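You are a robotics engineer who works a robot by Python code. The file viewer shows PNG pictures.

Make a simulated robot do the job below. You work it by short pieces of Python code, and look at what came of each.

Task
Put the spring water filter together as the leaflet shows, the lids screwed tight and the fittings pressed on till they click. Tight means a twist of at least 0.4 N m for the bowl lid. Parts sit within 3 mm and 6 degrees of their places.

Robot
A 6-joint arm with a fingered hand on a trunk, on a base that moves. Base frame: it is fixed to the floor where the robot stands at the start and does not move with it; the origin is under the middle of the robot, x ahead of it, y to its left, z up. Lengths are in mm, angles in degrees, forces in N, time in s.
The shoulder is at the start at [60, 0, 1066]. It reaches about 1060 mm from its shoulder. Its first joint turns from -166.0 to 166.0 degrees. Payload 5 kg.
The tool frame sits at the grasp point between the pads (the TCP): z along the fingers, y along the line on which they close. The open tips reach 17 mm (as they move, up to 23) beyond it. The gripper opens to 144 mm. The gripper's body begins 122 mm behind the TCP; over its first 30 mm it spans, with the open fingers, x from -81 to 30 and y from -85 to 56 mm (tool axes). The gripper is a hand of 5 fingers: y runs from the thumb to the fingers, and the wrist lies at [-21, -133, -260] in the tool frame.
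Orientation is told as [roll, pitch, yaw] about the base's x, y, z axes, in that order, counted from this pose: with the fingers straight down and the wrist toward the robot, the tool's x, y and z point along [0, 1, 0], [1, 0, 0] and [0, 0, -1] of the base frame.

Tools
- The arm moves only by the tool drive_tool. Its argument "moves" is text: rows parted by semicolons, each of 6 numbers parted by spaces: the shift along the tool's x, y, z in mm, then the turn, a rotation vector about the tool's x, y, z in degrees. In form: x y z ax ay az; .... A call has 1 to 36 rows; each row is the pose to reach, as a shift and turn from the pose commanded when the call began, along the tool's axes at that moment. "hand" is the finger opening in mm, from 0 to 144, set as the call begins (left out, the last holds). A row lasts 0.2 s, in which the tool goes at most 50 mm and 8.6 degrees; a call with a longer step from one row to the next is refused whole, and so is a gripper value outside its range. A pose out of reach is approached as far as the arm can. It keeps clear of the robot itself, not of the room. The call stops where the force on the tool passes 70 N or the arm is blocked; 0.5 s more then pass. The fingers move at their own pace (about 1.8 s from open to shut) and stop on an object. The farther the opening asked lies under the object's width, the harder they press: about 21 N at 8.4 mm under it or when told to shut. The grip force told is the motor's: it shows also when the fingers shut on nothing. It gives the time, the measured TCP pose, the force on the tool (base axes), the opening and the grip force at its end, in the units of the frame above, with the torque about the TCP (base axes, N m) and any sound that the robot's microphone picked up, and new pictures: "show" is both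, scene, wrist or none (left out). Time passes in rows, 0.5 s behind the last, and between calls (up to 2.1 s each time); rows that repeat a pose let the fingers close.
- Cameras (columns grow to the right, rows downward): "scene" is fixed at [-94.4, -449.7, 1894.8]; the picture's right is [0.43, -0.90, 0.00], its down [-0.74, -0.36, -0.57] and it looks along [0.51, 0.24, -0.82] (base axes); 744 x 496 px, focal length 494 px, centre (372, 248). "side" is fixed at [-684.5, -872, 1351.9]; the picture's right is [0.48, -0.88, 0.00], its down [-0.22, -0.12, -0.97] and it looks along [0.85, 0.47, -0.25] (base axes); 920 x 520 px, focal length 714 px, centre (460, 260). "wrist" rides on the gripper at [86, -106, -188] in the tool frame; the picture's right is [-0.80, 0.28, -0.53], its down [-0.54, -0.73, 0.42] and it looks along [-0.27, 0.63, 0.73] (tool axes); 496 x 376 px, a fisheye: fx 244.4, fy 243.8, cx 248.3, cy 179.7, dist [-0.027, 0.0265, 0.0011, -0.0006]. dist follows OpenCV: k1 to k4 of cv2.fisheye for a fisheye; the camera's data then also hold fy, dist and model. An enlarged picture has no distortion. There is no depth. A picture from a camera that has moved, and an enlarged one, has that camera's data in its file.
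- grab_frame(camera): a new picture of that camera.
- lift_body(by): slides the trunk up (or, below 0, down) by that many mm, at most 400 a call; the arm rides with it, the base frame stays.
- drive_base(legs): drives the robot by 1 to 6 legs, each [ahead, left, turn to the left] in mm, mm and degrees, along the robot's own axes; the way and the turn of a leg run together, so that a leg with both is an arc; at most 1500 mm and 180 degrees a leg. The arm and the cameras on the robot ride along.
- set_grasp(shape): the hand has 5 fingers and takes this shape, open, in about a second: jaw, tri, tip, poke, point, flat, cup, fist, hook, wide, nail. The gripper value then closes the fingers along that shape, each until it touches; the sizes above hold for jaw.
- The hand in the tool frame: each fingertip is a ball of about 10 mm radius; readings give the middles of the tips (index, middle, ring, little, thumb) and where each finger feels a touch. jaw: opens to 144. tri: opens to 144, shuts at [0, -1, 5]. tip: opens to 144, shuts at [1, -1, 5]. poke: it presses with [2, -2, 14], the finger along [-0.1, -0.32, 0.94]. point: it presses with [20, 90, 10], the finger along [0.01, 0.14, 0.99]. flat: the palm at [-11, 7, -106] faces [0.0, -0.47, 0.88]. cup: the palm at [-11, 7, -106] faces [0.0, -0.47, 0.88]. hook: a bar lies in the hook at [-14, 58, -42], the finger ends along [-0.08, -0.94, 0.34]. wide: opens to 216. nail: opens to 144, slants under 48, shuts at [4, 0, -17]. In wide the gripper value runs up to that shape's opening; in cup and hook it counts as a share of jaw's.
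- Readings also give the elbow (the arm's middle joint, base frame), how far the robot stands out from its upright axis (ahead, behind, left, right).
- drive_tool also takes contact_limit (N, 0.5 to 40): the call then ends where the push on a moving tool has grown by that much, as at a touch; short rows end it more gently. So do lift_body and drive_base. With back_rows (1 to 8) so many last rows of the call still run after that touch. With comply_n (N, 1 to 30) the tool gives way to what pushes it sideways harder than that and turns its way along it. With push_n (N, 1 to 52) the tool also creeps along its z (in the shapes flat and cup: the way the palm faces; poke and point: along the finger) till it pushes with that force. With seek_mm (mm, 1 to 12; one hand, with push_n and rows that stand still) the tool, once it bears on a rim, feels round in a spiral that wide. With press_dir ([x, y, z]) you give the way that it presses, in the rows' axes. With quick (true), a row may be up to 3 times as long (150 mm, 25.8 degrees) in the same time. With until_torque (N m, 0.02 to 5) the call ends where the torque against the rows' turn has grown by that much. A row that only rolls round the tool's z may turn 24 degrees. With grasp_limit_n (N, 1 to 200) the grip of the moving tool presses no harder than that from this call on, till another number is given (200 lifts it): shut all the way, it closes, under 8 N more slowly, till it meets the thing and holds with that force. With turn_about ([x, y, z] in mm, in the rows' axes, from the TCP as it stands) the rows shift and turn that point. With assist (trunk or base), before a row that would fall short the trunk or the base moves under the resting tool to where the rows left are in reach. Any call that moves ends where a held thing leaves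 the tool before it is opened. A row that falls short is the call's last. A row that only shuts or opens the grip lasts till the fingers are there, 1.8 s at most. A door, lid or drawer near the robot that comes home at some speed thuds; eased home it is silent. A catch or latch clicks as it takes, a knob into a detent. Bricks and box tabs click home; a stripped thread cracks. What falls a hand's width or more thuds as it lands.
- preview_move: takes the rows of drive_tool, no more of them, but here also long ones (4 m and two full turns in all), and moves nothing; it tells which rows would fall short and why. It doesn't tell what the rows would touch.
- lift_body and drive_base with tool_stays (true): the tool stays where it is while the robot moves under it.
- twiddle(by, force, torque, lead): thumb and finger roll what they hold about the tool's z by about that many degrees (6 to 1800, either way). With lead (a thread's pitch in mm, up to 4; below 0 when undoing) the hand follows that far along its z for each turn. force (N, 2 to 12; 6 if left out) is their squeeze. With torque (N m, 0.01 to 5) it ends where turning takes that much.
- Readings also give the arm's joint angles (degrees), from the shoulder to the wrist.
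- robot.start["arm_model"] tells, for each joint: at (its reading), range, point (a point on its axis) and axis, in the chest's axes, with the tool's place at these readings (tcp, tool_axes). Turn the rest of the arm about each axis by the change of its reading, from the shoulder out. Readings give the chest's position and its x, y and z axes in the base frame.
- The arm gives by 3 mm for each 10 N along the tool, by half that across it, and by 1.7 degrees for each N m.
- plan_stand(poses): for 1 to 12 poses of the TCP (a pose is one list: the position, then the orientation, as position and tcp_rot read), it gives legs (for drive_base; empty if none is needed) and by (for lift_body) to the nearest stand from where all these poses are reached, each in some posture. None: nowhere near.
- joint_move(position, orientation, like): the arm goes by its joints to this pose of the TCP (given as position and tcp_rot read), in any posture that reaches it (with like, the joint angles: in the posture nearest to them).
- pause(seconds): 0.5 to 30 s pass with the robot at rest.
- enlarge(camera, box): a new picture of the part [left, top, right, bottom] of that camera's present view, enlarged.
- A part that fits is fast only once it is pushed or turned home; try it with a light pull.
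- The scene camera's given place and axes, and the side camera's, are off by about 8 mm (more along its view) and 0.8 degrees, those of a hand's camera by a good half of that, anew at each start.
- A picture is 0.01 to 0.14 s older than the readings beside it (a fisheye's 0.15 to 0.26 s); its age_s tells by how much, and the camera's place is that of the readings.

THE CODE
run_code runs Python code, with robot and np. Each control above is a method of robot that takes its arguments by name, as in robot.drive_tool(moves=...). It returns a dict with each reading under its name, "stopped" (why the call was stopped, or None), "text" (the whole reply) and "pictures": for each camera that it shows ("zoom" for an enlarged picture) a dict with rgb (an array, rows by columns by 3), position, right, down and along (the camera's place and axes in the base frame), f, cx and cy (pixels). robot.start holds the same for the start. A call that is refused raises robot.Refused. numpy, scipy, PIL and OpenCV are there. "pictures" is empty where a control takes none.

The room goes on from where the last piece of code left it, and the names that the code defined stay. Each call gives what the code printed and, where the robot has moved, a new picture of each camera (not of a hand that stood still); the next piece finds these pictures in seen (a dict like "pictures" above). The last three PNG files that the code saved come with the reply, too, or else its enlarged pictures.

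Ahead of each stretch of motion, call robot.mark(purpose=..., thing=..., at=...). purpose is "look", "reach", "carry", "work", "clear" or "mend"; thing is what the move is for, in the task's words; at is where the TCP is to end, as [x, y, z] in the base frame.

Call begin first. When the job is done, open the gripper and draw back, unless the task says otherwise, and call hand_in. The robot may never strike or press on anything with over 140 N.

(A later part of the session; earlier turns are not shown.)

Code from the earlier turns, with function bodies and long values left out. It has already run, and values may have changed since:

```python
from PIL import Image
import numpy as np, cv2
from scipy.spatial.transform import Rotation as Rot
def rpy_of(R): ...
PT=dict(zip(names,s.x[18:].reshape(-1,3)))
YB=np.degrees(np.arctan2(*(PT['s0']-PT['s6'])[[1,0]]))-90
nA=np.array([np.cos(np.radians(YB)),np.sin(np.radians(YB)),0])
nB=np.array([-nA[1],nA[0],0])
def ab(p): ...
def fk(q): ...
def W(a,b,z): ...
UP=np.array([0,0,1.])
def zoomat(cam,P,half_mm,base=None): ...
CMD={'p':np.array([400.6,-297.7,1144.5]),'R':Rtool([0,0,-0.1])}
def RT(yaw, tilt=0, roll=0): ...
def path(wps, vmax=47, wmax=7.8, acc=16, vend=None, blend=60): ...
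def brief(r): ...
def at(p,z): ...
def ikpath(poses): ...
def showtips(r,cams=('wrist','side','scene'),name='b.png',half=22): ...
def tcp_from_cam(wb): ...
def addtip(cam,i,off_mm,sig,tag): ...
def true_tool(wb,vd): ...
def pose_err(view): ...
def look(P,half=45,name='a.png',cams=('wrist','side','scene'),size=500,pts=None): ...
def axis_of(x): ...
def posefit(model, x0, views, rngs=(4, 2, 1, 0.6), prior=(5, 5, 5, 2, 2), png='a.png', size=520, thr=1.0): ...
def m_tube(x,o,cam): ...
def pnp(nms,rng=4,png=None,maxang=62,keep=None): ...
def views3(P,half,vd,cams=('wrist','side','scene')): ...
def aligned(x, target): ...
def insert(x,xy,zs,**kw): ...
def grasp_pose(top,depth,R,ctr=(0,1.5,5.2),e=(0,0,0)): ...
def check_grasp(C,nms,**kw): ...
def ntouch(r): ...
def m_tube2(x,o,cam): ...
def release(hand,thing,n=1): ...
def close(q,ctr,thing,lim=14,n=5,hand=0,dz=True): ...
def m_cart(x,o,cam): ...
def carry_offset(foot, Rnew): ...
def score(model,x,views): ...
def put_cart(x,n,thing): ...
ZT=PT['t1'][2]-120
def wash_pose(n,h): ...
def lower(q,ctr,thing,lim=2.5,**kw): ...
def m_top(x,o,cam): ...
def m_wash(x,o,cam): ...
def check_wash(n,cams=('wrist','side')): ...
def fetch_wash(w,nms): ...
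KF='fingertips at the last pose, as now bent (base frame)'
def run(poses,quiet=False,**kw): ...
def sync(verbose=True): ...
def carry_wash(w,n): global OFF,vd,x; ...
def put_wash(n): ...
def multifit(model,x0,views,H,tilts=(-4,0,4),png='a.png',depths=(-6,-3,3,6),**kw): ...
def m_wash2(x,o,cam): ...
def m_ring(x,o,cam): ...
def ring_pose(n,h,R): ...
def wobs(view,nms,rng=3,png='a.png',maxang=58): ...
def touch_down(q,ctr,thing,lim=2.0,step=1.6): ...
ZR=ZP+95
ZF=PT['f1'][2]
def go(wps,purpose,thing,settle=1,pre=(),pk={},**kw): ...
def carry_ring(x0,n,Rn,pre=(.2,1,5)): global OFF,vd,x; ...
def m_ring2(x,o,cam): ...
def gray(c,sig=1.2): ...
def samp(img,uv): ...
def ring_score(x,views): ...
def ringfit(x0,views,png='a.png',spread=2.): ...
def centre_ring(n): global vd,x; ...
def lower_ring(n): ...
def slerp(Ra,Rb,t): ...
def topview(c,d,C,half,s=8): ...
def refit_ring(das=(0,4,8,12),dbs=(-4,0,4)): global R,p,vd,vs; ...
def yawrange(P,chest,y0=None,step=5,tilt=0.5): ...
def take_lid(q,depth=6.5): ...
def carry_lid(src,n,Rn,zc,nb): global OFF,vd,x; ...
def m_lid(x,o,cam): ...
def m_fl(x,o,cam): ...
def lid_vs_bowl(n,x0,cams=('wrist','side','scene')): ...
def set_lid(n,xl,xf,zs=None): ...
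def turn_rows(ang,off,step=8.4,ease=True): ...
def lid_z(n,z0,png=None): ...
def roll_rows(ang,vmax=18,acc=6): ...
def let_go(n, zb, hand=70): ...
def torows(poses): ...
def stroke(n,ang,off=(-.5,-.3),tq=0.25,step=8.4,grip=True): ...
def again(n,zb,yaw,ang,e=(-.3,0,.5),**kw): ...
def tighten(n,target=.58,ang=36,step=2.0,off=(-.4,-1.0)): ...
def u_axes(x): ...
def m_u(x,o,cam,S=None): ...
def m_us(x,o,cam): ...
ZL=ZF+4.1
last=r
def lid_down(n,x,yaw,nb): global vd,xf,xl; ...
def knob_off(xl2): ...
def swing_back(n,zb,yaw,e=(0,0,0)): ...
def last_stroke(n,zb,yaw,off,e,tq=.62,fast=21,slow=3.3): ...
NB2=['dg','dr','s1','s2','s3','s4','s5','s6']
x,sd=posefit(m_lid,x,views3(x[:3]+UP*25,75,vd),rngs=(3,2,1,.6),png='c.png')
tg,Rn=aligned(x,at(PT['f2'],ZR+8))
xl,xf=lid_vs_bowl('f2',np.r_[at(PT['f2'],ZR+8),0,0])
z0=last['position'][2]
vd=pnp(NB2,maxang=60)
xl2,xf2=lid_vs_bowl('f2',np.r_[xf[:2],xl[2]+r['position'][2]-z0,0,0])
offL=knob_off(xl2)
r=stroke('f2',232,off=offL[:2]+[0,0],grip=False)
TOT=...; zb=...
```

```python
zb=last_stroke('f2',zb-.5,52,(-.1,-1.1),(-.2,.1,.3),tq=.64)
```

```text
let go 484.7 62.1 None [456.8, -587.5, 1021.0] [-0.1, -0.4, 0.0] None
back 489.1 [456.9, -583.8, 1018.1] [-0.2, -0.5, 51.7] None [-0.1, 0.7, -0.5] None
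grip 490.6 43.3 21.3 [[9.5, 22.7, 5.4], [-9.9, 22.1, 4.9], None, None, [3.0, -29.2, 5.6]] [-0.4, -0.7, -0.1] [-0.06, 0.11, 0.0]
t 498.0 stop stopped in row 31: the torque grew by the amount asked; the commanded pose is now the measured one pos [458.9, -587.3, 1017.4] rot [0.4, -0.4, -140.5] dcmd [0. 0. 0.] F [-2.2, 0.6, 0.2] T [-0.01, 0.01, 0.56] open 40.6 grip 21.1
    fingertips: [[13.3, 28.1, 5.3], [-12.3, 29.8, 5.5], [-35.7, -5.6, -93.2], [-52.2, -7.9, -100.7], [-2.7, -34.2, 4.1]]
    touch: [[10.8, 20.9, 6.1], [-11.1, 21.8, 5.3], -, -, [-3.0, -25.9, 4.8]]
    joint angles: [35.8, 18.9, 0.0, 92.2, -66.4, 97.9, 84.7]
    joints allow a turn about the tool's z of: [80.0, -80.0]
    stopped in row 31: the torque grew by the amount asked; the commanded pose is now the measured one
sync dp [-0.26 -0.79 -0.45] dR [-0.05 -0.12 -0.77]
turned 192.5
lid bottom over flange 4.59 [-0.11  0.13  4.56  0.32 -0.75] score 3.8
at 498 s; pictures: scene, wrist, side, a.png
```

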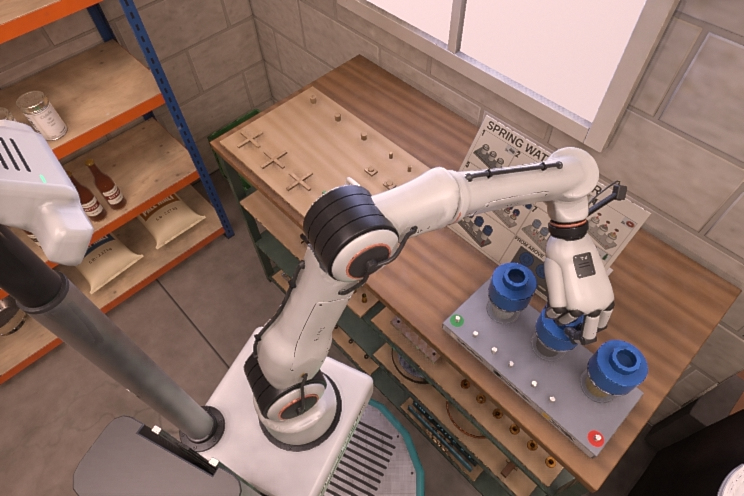

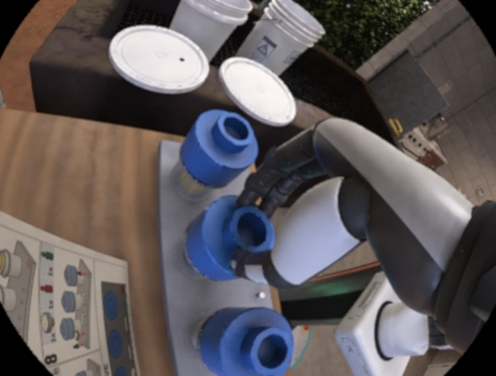

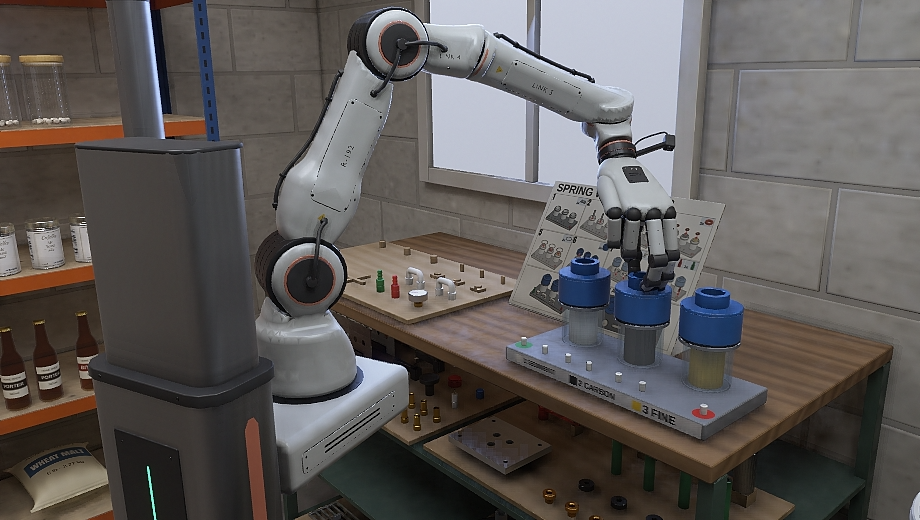

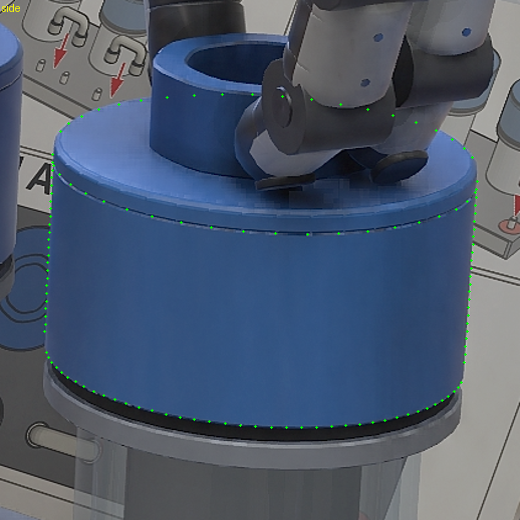

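```python
let_go('f2',ZL+2,hand=72)
RU=RT(YB-90,.5) if abs(YB)>5 else None
print(YB)
CU=(.3,1.8,5.3);HG=22.5
p0=CMD['p'].copy()
tg=grasp_pose(PT['uB']+UP*HG,-28,RU,CU)
wps=[(at(p0,1066),None,26),(at(W(634,-130,0),1066),RU,80),(at(tg,990),RU,50),(tg,RU)]
ikpath(path(wps))
r=go(wps,'reach','U-link',settle=2,pre=(3,))
vd=pnp(['ga','re','gr'],png='c.png')
def u_meas(x0,vd,cams=('wrist','side','scene'),prior=(5,5,5,2,2,4),rngs=(3,2,1,.6),png='a.png'):
    vs=views3(x0[:3]+UP*20,48,vd,cams)
    x,sd=posefit(m_u,x0,vs,rngs=rngs,prior=prior,png=png);print('u',ab(x[:3]),x[3:],'sd',sd,'score',round(score(m_u,x,vs),2));return x
x=u_meas(np.r_[PT['uB'],0,0,0],vd,cams=('wrist',),prior=(4,4,.3,.1,.1,.3))
wb=robot.grab_frame(camera='wrist')['pictures']['wrist'];pt,Rt=true_tool(wb,vd);q=Rt.T@(x[:3]+UP*HG-pt);print(q,'true-cmd',pt-CMD['p'],rpy_of(Rt))
look(PT['uB']+UP*40,70,'b.png')
```

```text
let go 499.1 67.0 None [458.8, -587.1, 1022.4] [0.5, -0.1, 0.2] None
-20.613711378199966
q min [-19.81   5.99  82.52 -68.62 100.54  79.13   0.  ] max [ 35.84  34.35 102.06 -61.39 114.83 104.43   0.  ] step [5.43 4.92 4.87 2.56 4.16 4.46 0.  ]
t 504.1 stop None pos [650.1, -91.1, 913.0] rot [-0.1, -0.7, -110.6] dcmd [0.36 0.25 0.93] F [0.4, -0.3, -0.4] T [0.03, 0.0, 0.0] open 71.1 grip 0.1
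    mean force: [0.09, 0.13, -0.21]
    fingertips: [[12.9, 45.8, 5.4], [-11.7, 45.8, 5.5], [-35.3, -10.1, -77.7], [-50.9, -10.7, -87.8], [-0.3, -47.8, 4.7]]
    joint angles: [-19.6, 34.3, 0.0, 84.5, -61.5, 106.4, 104.1]
    joints allow a turn about the tool's z of: [100.0, -100.0]
pnp [ 0.9   1.   -0.09 -0.05  0.04 -0.03] {'re': 1.0, 'gr': 0.7}
u [641.71 141.8  856.21] [ 0.   -0.01  0.05] sd [0.13 0.09 0.24 0.09 0.09 0.09] score 2.84
[ 2.15  2.82 34.48] true-cmd [-0.02  1.86  1.09] [  -0.11   -0.61 -110.46]
at 504 s; pictures: scene, wrist, side, c.png, a.png, b.png
```

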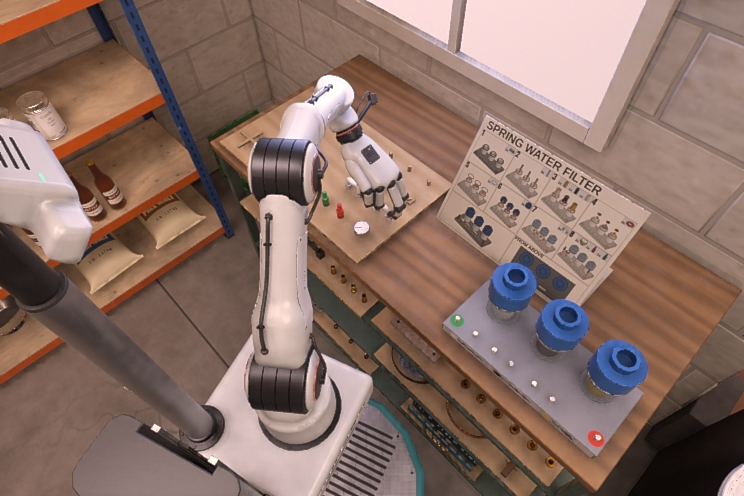

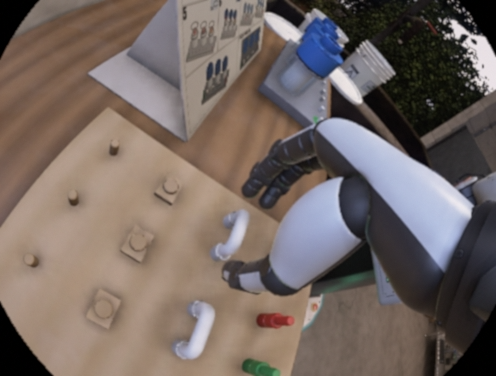

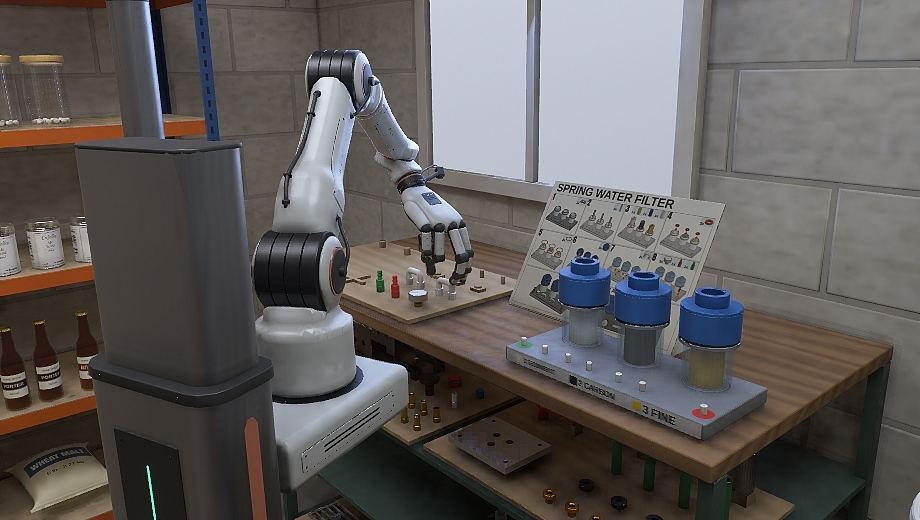

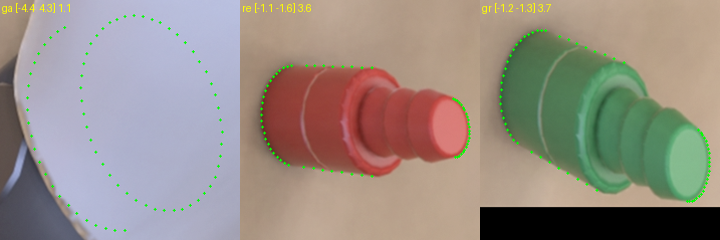

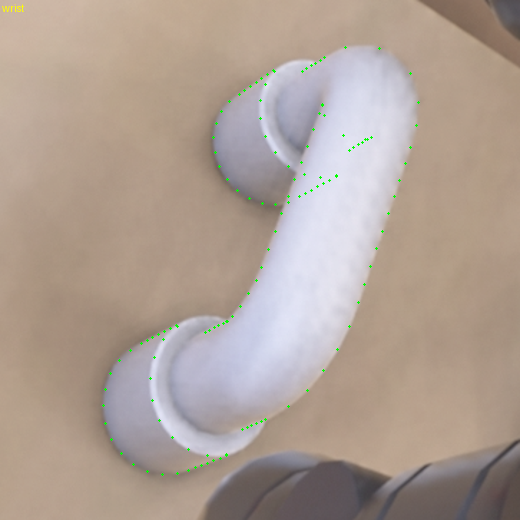

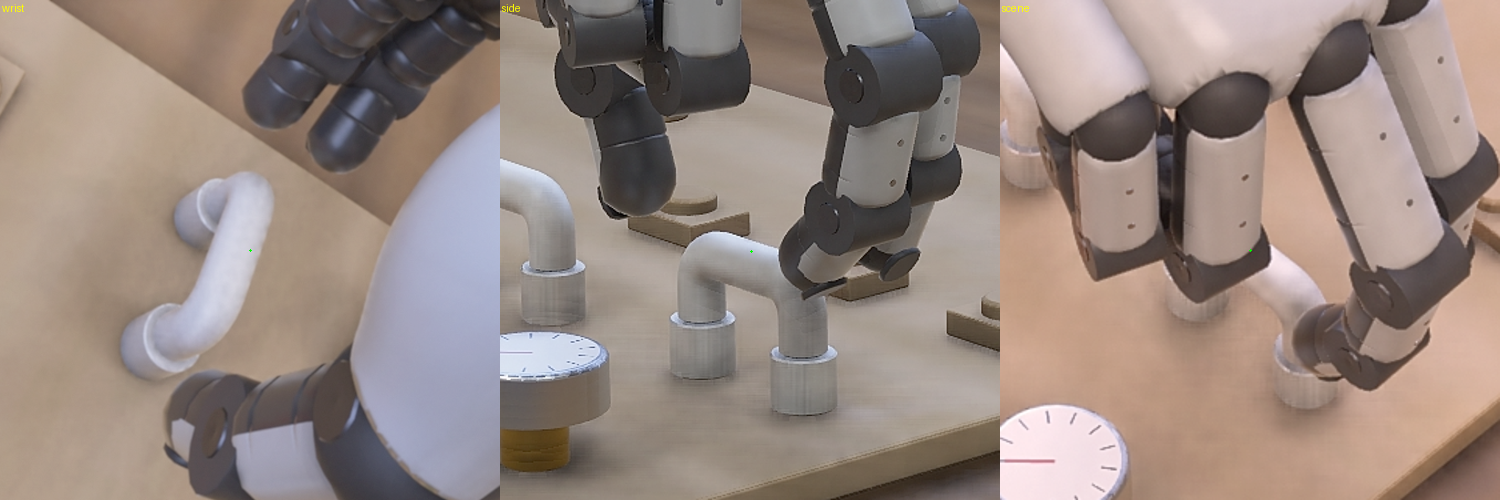

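```python
def come_down(q,ctr,thing,hand=None,lim=3):
    d=CMD['R']@(np.array(q)-np.array(ctr));p0=CMD['p'].copy();tg=p0+d
    robot.mark(purpose='reach',thing=thing,at=tg.tolist())
    n=max(4,int(np.ceil(abs(d[2])/4.6)))
    fr=[(i+1)/n for i in range(n)]
    kw={} if hand is None else dict(hand=hand)
    r=run([(p0+d*np.array([min(1,2.5*f)]*2+[f]),CMD['R']) for f in fr],contact_limit=lim,quiet=True,**kw);print(r['stopped'],r['position'],r['opening'],r.get('touch'),r['contact_force'])
    return r
r=come_down(q,(.4,1.8,5.3),'U-link',hand=68)
assert r['stopped'] is None and ntouch(r)==0
r=run([(CMD['p'],CMD['R'])]*2,hand=0,grasp_limit_n=12)
look(PT['uB']+UP*25,55,'b.png')
```

```text
None [650.4, -93.4, 882.4] 68.0 None [0.9, 0.7, -0.1]
t 507.4 stop None pos [650.5, -93.3, 882.7] rot [0.0, -0.7, -110.6] dcmd [-0.42 -0.14 -0.2 ] F [-0.4, 0.1, 0.5] T [0.0, -0.03, 0.01] open 45.8 grip 0.0
    mean force: [-0.04, -0.06, 0.51]
    fingertips: [[12.1, 23.2, 6.5], [-12.1, 36.2, 6.1], [-35.3, -10.1, -77.7], [-51.0, -11.5, -87.9], [-0.3, -40.7, 4.4]]
    touch: [[4.9, 22.8, 11.8], [-8.6, 28.6, 7.9], -, -, [-0.6, -32.0, 8.7]]
    joint angles: [-19.4, 36.3, 0.0, 85.7, -59.9, 102.4, 107.4]
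    joints allow a turn about the tool's z of: [100.0, -100.0]
at 507 s; pictures: scene, wrist, side, b.png
```

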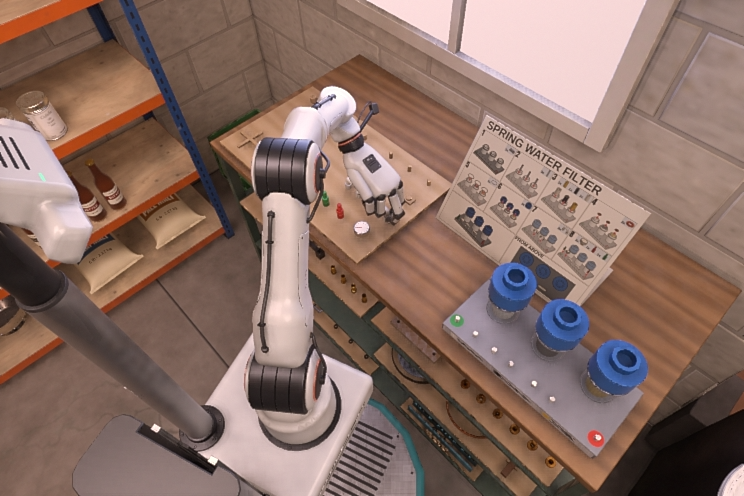

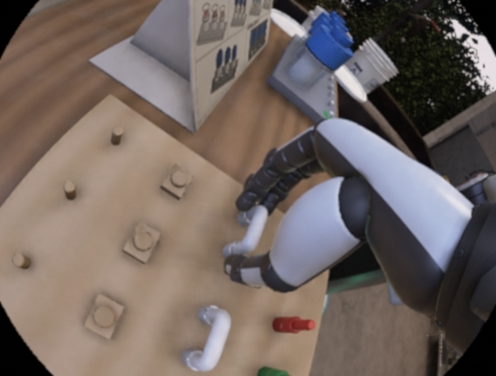

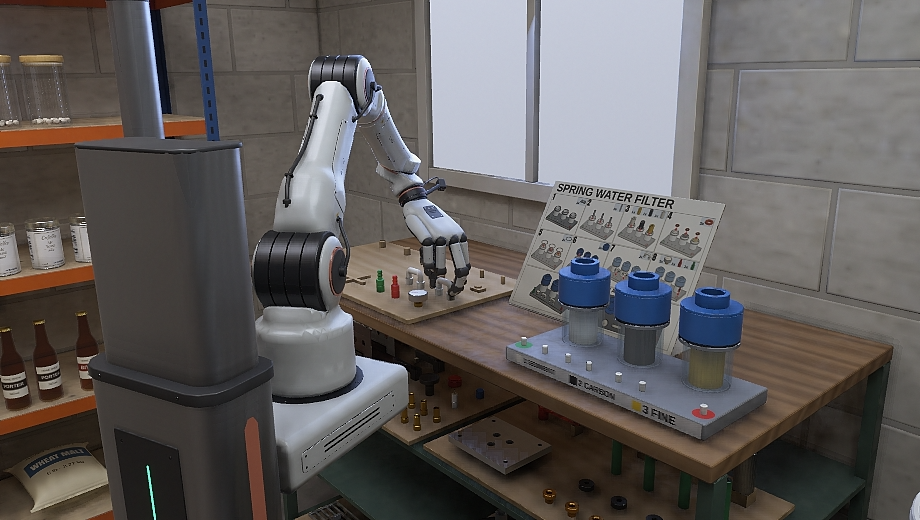

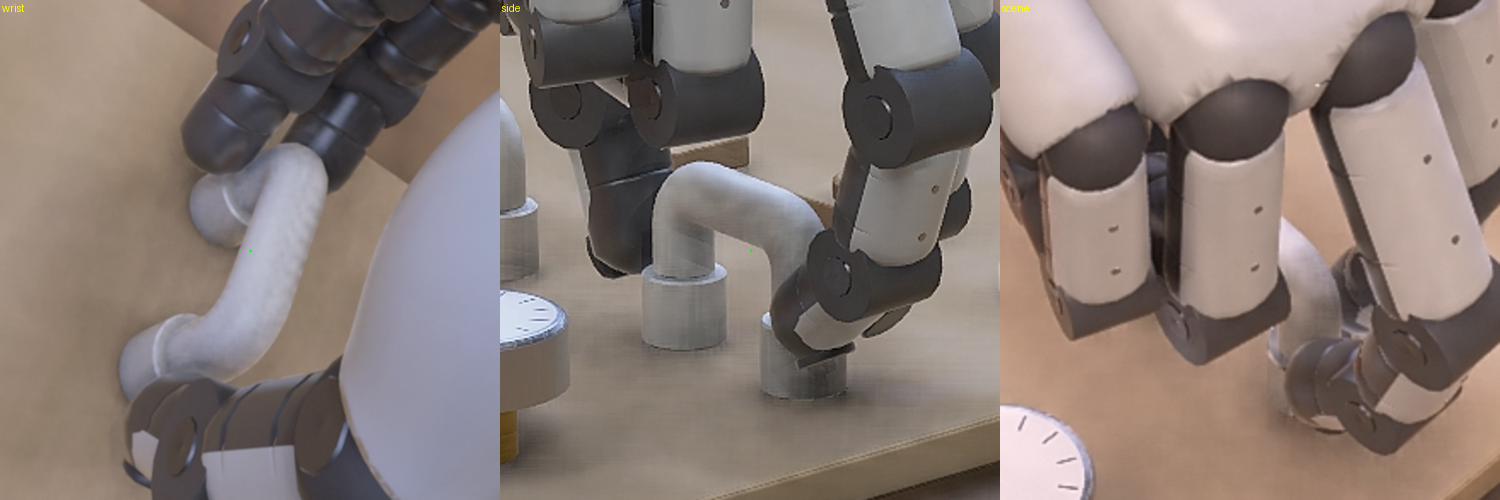

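```python
r=robot.pause(seconds=.5);last=r;brief(r)
look(PT['uB']+UP*25,55,'b.png')
```

```text
t 507.9 stop None pos [650.4, -93.1, 882.6] rot [-0.1, -0.7, -110.6] dcmd [-0.52  0.06 -0.3 ] F [-0.8, 0.4, 0.4] T [0.0, 0.03, 0.02] open 41.1 grip 0.0
    mean force: [-0.13, 0.5, 0.6]
    fingertips: [[13.6, 12.7, 6.4], [-12.1, 36.2, 6.1], [-35.3, -10.1, -77.7], [-51.0, -11.5, -87.9], [-0.3, -40.7, 4.4]]
    touch: [-, [-9.2, 27.9, 8.8], -, -, [0.3, -32.7, 8.8]]
    joint angles: [-19.4, 36.3, 0.0, 85.7, -59.9, 102.4, 107.4]
at 508 s; pictures: scene, wrist, side, b.png
```

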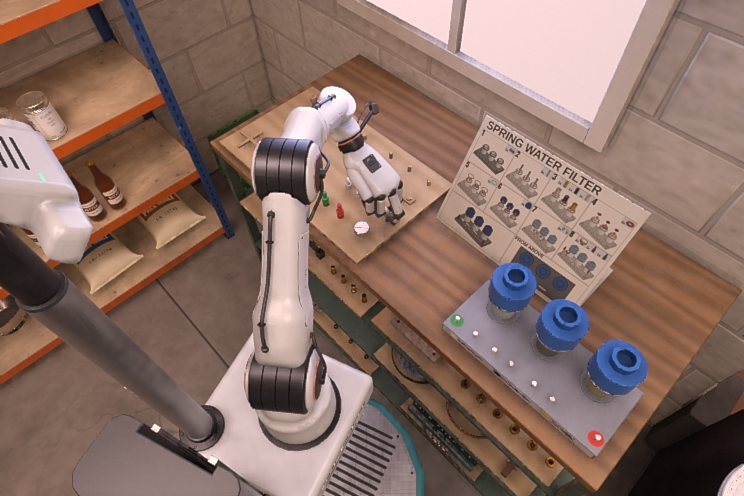

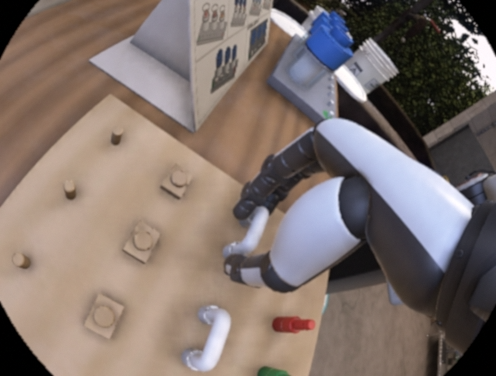

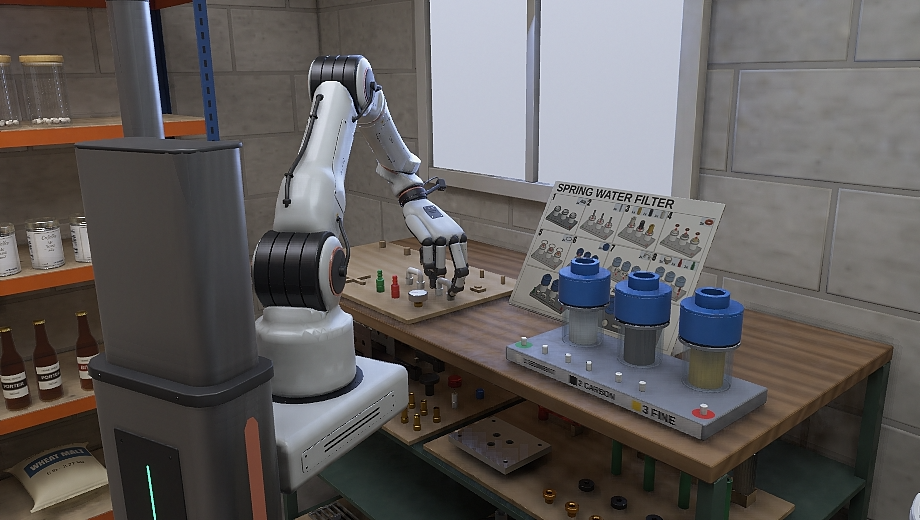

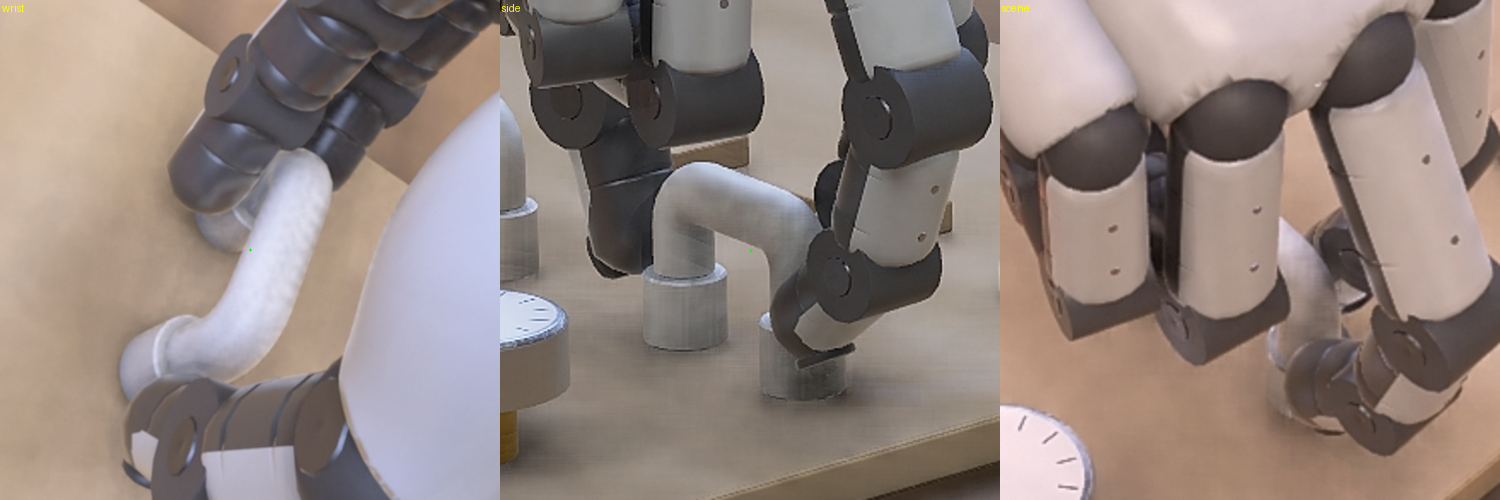

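```python
pv=robot.preview_move(moves='0 0 0 0 0 0');tp=np.array(pv[KF],float);print((tp-CMD['p'])@CMD['R'])
look(PT['uB']+UP*25,55,'b.png')
x=u_meas(np.r_[PT['uB']-nA*2.5+nB*1.5,0,0,-4],vd,cams=('wrist','side'),prior=(4,4,.5,2,2,5))
```

```text
[[ 13.49  12.86   6.01]
 [-11.89  36.3    6.22]
 [-34.87  -9.88 -78.19]
 [-51.38 -11.06 -88.2 ]
 [ -0.26 -40.71   3.54]]
u [638.8  142.37 856.17] [ 0.05 -1.36 -3.31] sd [0.09 0.05 0.04 0.12 0.15 0.09] score 2.55
at 508 s; pictures: scene, wrist, side, b.png, a.png
```

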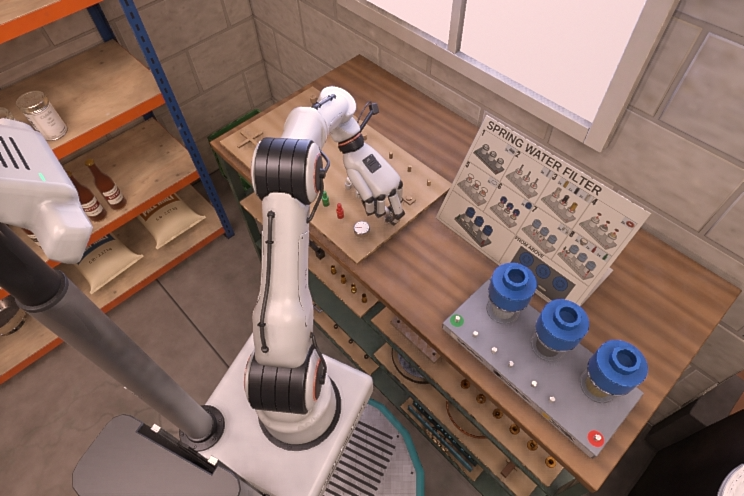

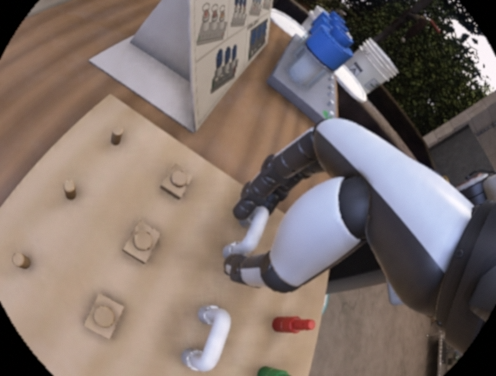

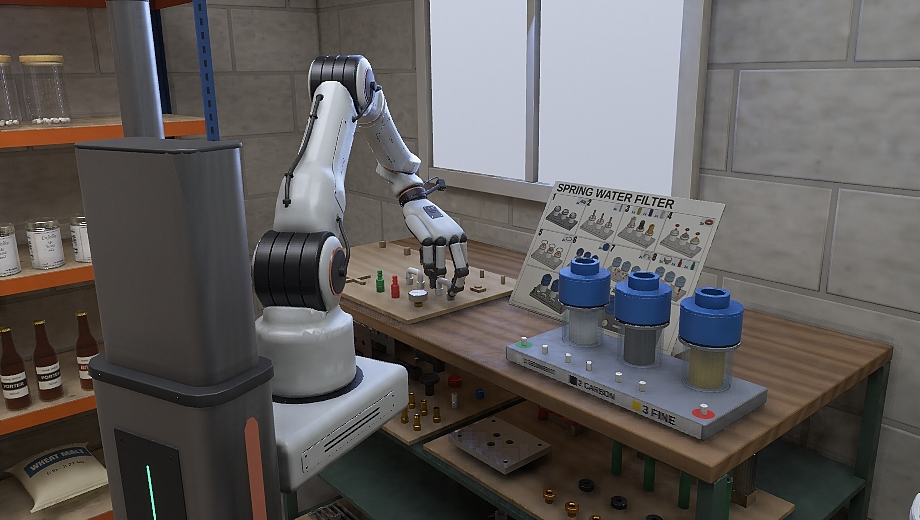

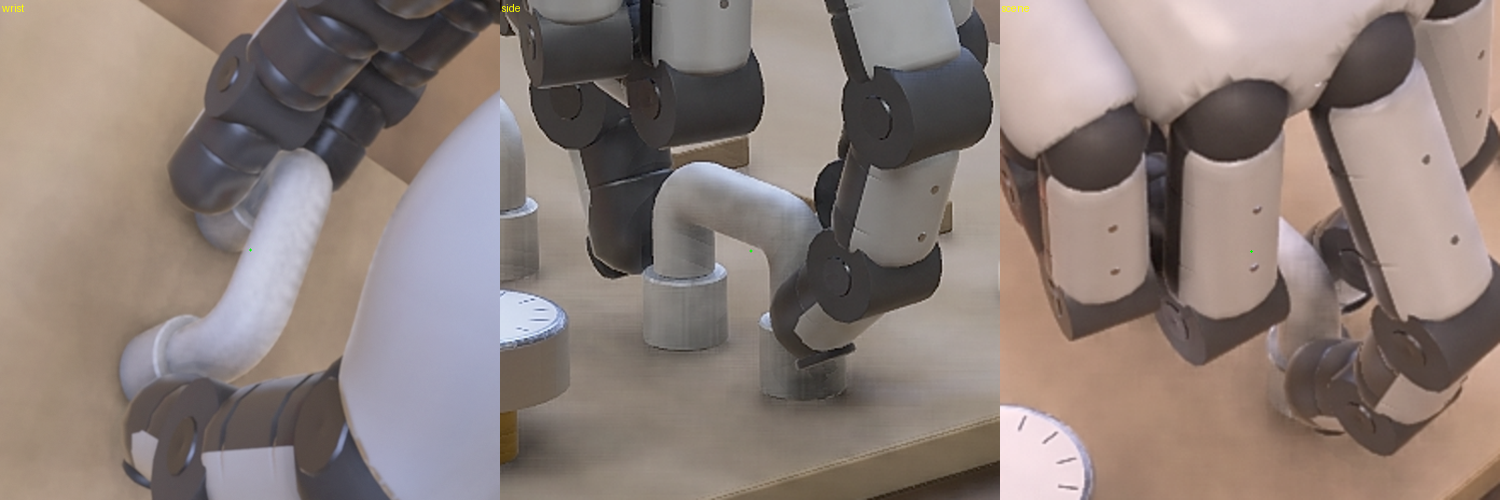

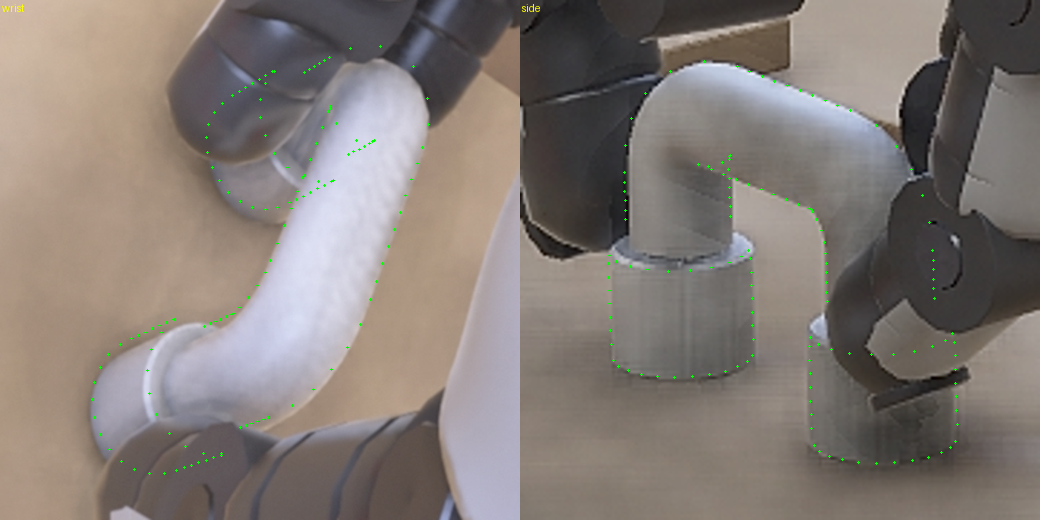

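```python
robot.mark(purpose='mend',thing='U-link',at=CMD['p'].tolist())
r=run([(CMD['p'],CMD['R'])],hand=66)
vd=pnp(['re','gr'])
x=u_meas(np.r_[x[:2],ZT,0,0,-4],vd,cams=('wrist','side'),prior=(4,4,.5,.5,.5,5))
xw=u_meas(x,vd,cams=('wrist',),prior=(4,4,.3,.1,.1,5),png='b.png')
def in_tool(P,vd):
    wb=robot.grab_frame(camera='wrist')['pictures']['wrist'];pt,Rt=true_tool(wb,vd);return (np.array(P)-pt)@Rt
e,ax=u_axes(xw);print(in_tool([xw[:3]+UP*23+e*22.5,xw[:3]+UP*23-e*22.5],vd))
```

```text
t 508.9 stop None pos [650.4, -93.3, 882.3] rot [-0.1, -0.7, -110.6] dcmd [-0.52 -0.14 -0.6 ] F [-0.3, -0.4, 0.9] T [0.0, -0.01, -0.03] open 65.7 grip 0.1
    mean force: [0.27, 0.21, 0.46]
    fingertips: [[12.8, 43.2, 5.6], [-12.1, 42.7, 5.7], [-35.3, -10.1, -77.7], [-51.0, -11.5, -87.9], [0.1, -43.7, 3.7]]
    joint angles: [-19.4, 36.4, 0.0, 85.7, -59.9, 102.4, 107.4]
    joints allow a turn about the tool's z of: [100.0, -100.0]
pnp [ 0.48 -0.53  0.22  0.03  0.02 -0.02] {'re': 0.2}
u [638.83 140.64 855.8 ] [ 0.01  0.23 -4.23] sd [0.07 0.05 0.04 0.1  0.12 0.07] score 2.99
u [638.77 140.31 855.59] [-0.   0.2 -4.2] sd [0.15 0.1  0.23 0.09 0.09 0.1 ] score 2.79
[[ -0.8  -21.76   4.35]
 [ -4.19  23.11   4.76]]
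at 509 s; pictures: scene, wrist, side, a.png, b.png
```

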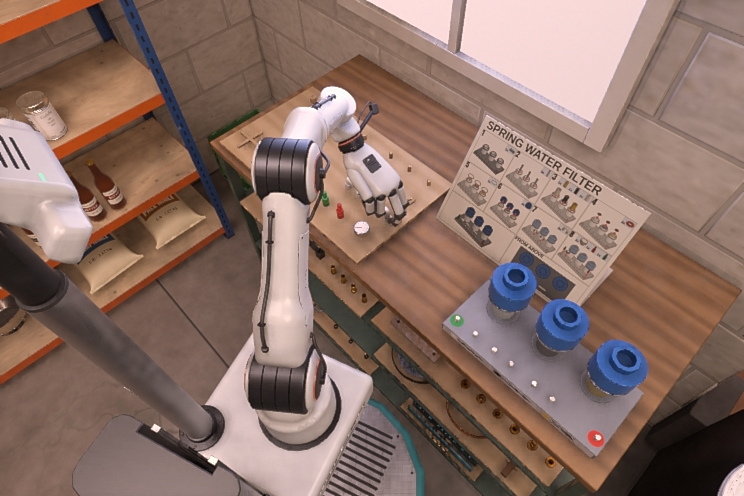

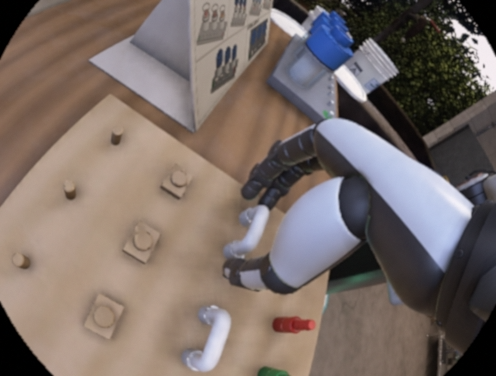

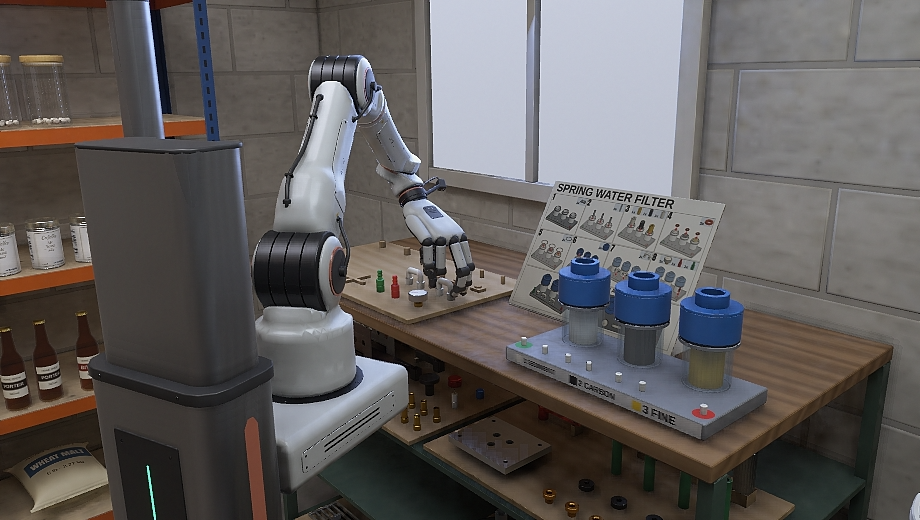

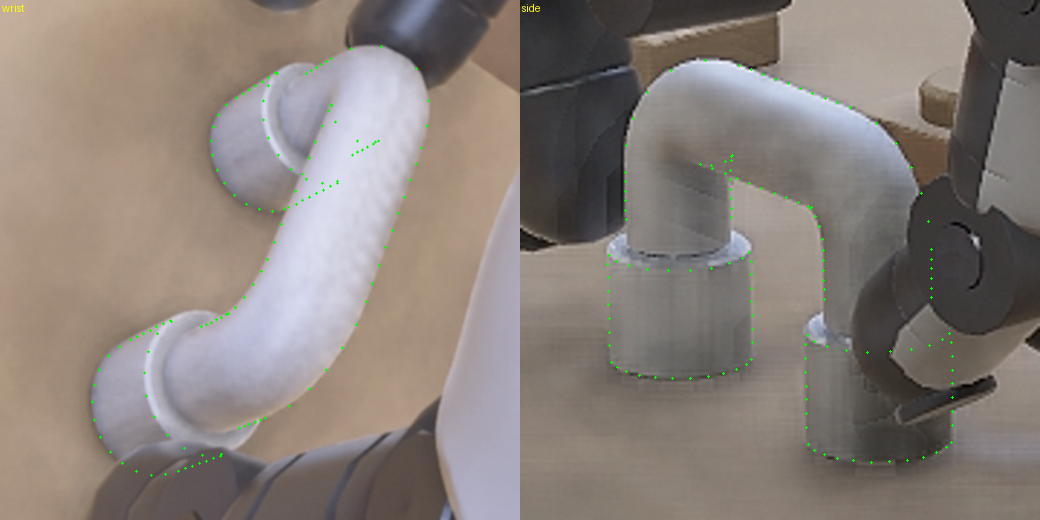

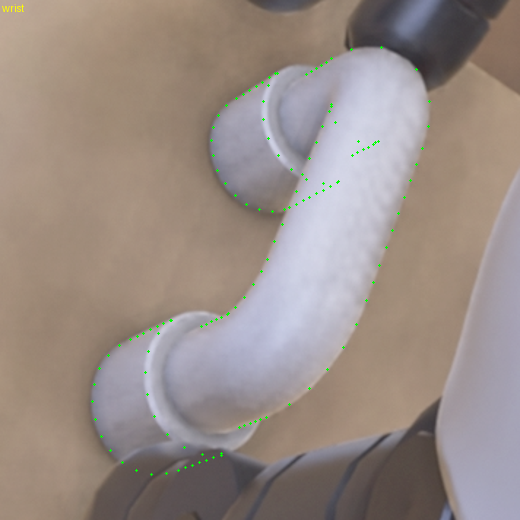

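```python
def align_u(xw,vd,hg=23.2,yc=-3.2,xc=.35,zc=5.0):
    e,ax=u_axes(xw);L=in_tool([xw[:3]+UP*hg+e*22.5,xw[:3]+UP*hg-e*22.5],vd);c=L.mean(0);d=L[1]-L[0]
    th=np.degrees(np.arctan2(-d[0],d[1]))
    Rn=Rot.from_euler('z',-th,degrees=True).as_matrix()@CMD['R']
    print('legs',L,'turn',th)
    return CMD['p']+CMD['R']@c-Rn@np.array([xc,yc,zc]),Rn
tg,Rn=align_u(xw,vd);p0,R0=CMD['p'].copy(),CMD['R'].copy()
robot.mark(purpose='mend',thing='U-link',at=tg.tolist())
r=run([(p0+(tg-p0)*f,slerp(R0,Rn,f)) for f in(.4,.85,1)],quiet=True);print(r['position'],r.get('touch'))
vd=pnp(['re','gr'])
xw=u_meas(xw,vd,cams=('wrist',),prior=(4,4,.3,.1,.1,5),png='b.png');_=align_u(xw,vd)
```

```text
legs [[ -0.8  -21.76   4.15]
 [ -4.19  23.11   4.56]] turn 4.322519679689497
[648.2, -94.9, 883.3] None
pnp [ 1.62 -0.78 -0.    0.03  0.07 -0.06] {'re': 0.5}
u [638.78 139.92 855.64] [-0.04  0.19 -4.46] sd [0.16 0.09 0.24 0.09 0.09 0.1 ] score 2.7
legs [[ -0.25 -24.55   5.29]
 [ -0.29  20.45   5.88]] turn 0.04554342350775241
at 510 s; pictures: scene, wrist, side, b.png
```

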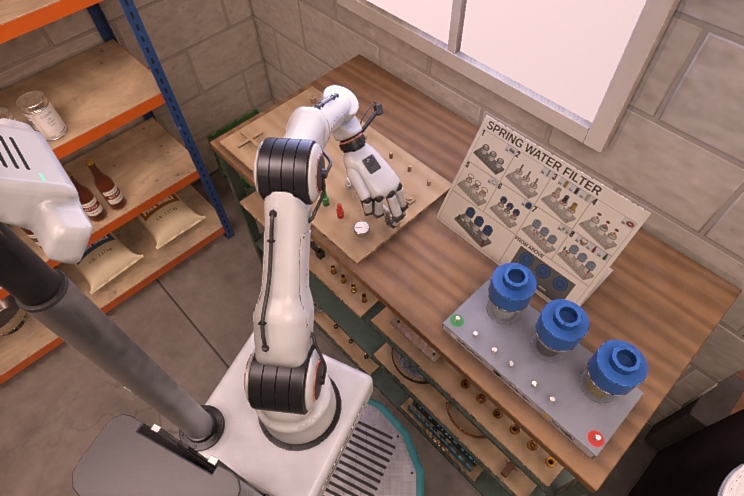

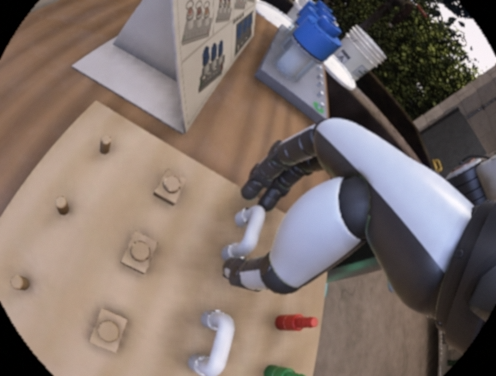

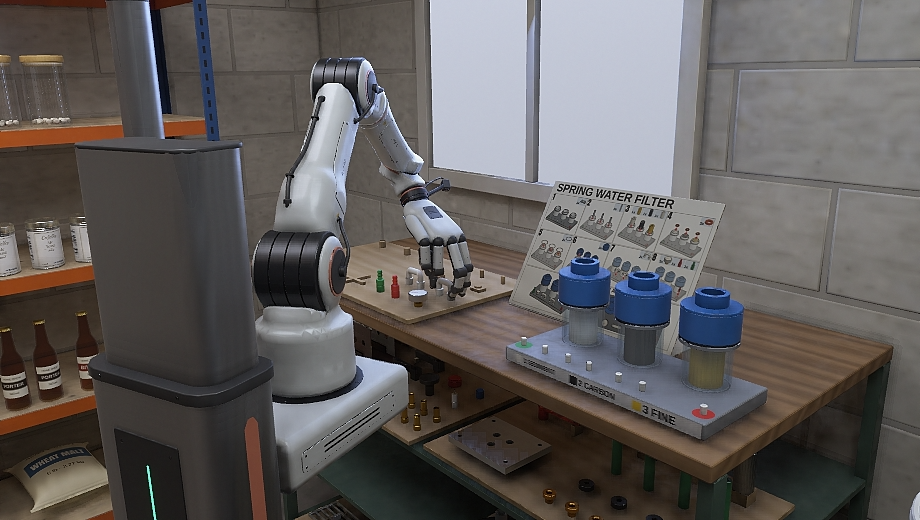

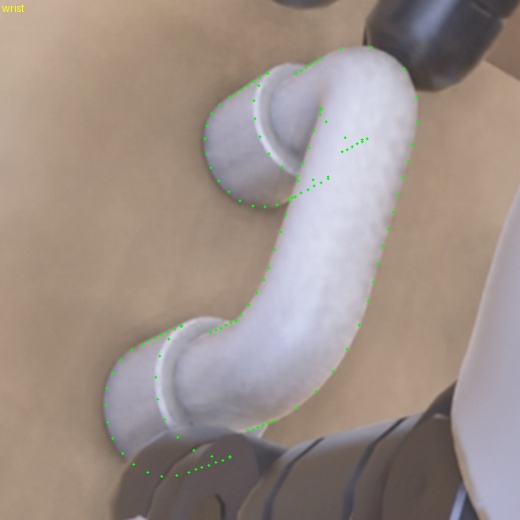

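```python
tg=CMD['p']+CMD['R']@np.array([-.6,.5,0])
robot.mark(purpose='reach',thing='U-link',at=tg.tolist())
r=run([(tg,CMD['R'])]*4,hand=0,grasp_limit_n=5)
look(PT['uB']+UP*25,55,'b.png')
```

```text
t 511.6 stop None pos [646.7, -95.7, 884.8] rot [-0.1, -0.9, -115.0] dcmd [0.76 0.17 1.21] F [-1.4, -0.3, 3.6] T [0.0, 0.08, 0.02] open 43.5 grip 0.0
    mean force: [-0.53, -0.33, 2.46]
    fingertips: [[13.1, 28.9, 5.2], [-12.7, 25.3, 6.8], [-35.3, -10.1, -77.7], [-51.0, -11.5, -87.9], [-0.2, -43.0, 5.2]]
    touch: [[6.6, 23.6, 2.2], [-6.8, 21.6, 12.8], -, -, [-0.1, -35.4, 9.5]]
    joint angles: [-18.8, 37.1, 0.0, 84.4, -59.6, 105.4, 108.7]
    joints allow a turn about the tool's z of: [100.0, -110.0]
at 512 s; pictures: scene, wrist, side, b.png
```

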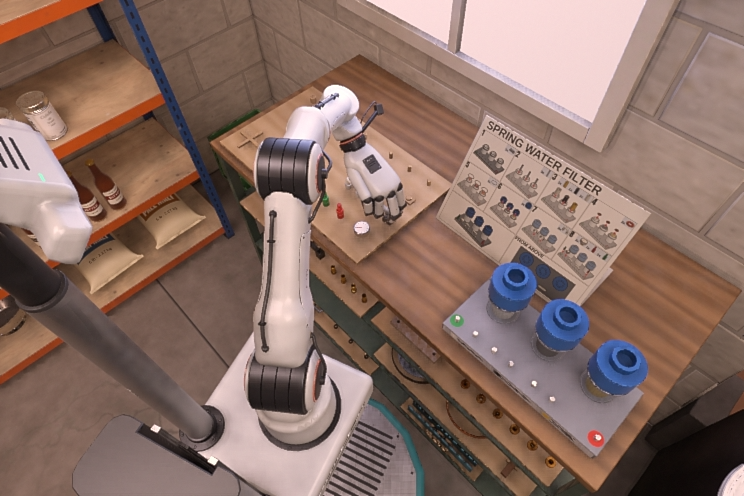

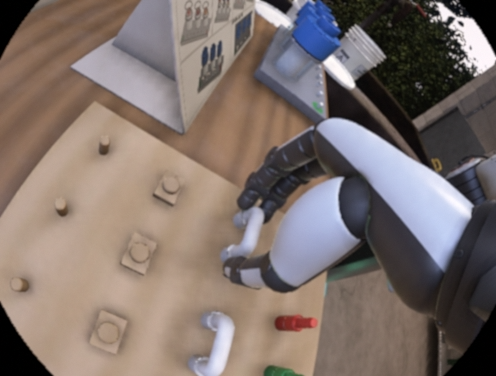

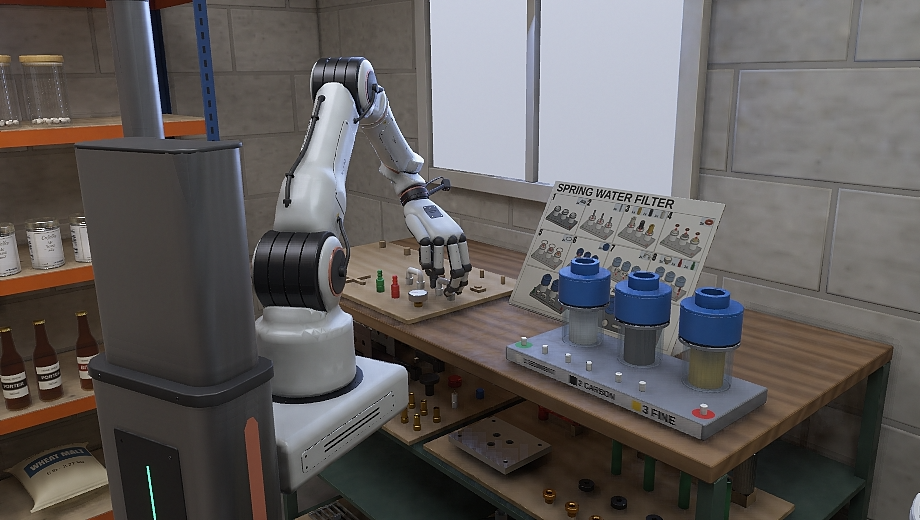

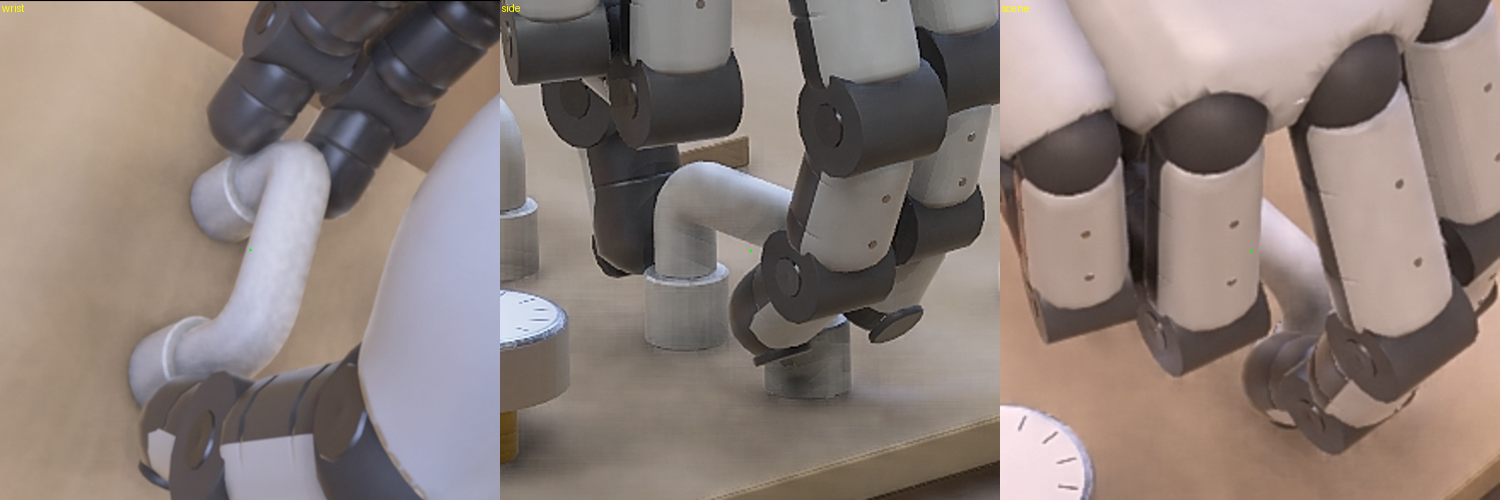

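```python
vd=pnp(['re','gr'])
xw=u_meas(xw,vd,cams=('wrist','side'),prior=(4,4,.6,2,2,5),png='a.png');_=align_u(xw,vd)
z=zoomat('wrist',xw[:3]+UP*22-u_axes(xw)[0]*22,25);Image.fromarray((255*(z['rgb']/255.)**.6).astype(np.uint8)).resize((992,752)).save('b.png')
```

```text
pnp [-0.25 -0.5   0.42  0.03 -0.02  0.  ] {'re': 0.1}
u [639.62 141.72 855.86] [-0.66 -0.27 -3.24] sd [0.08 0.05 0.04 0.12 0.14 0.08] score 2.82
legs [[ -0.23 -26.96   5.98]
 [  0.63  18.03   6.31]] turn -1.089792287691181
at 512 s; pictures: a.png, b.png
```

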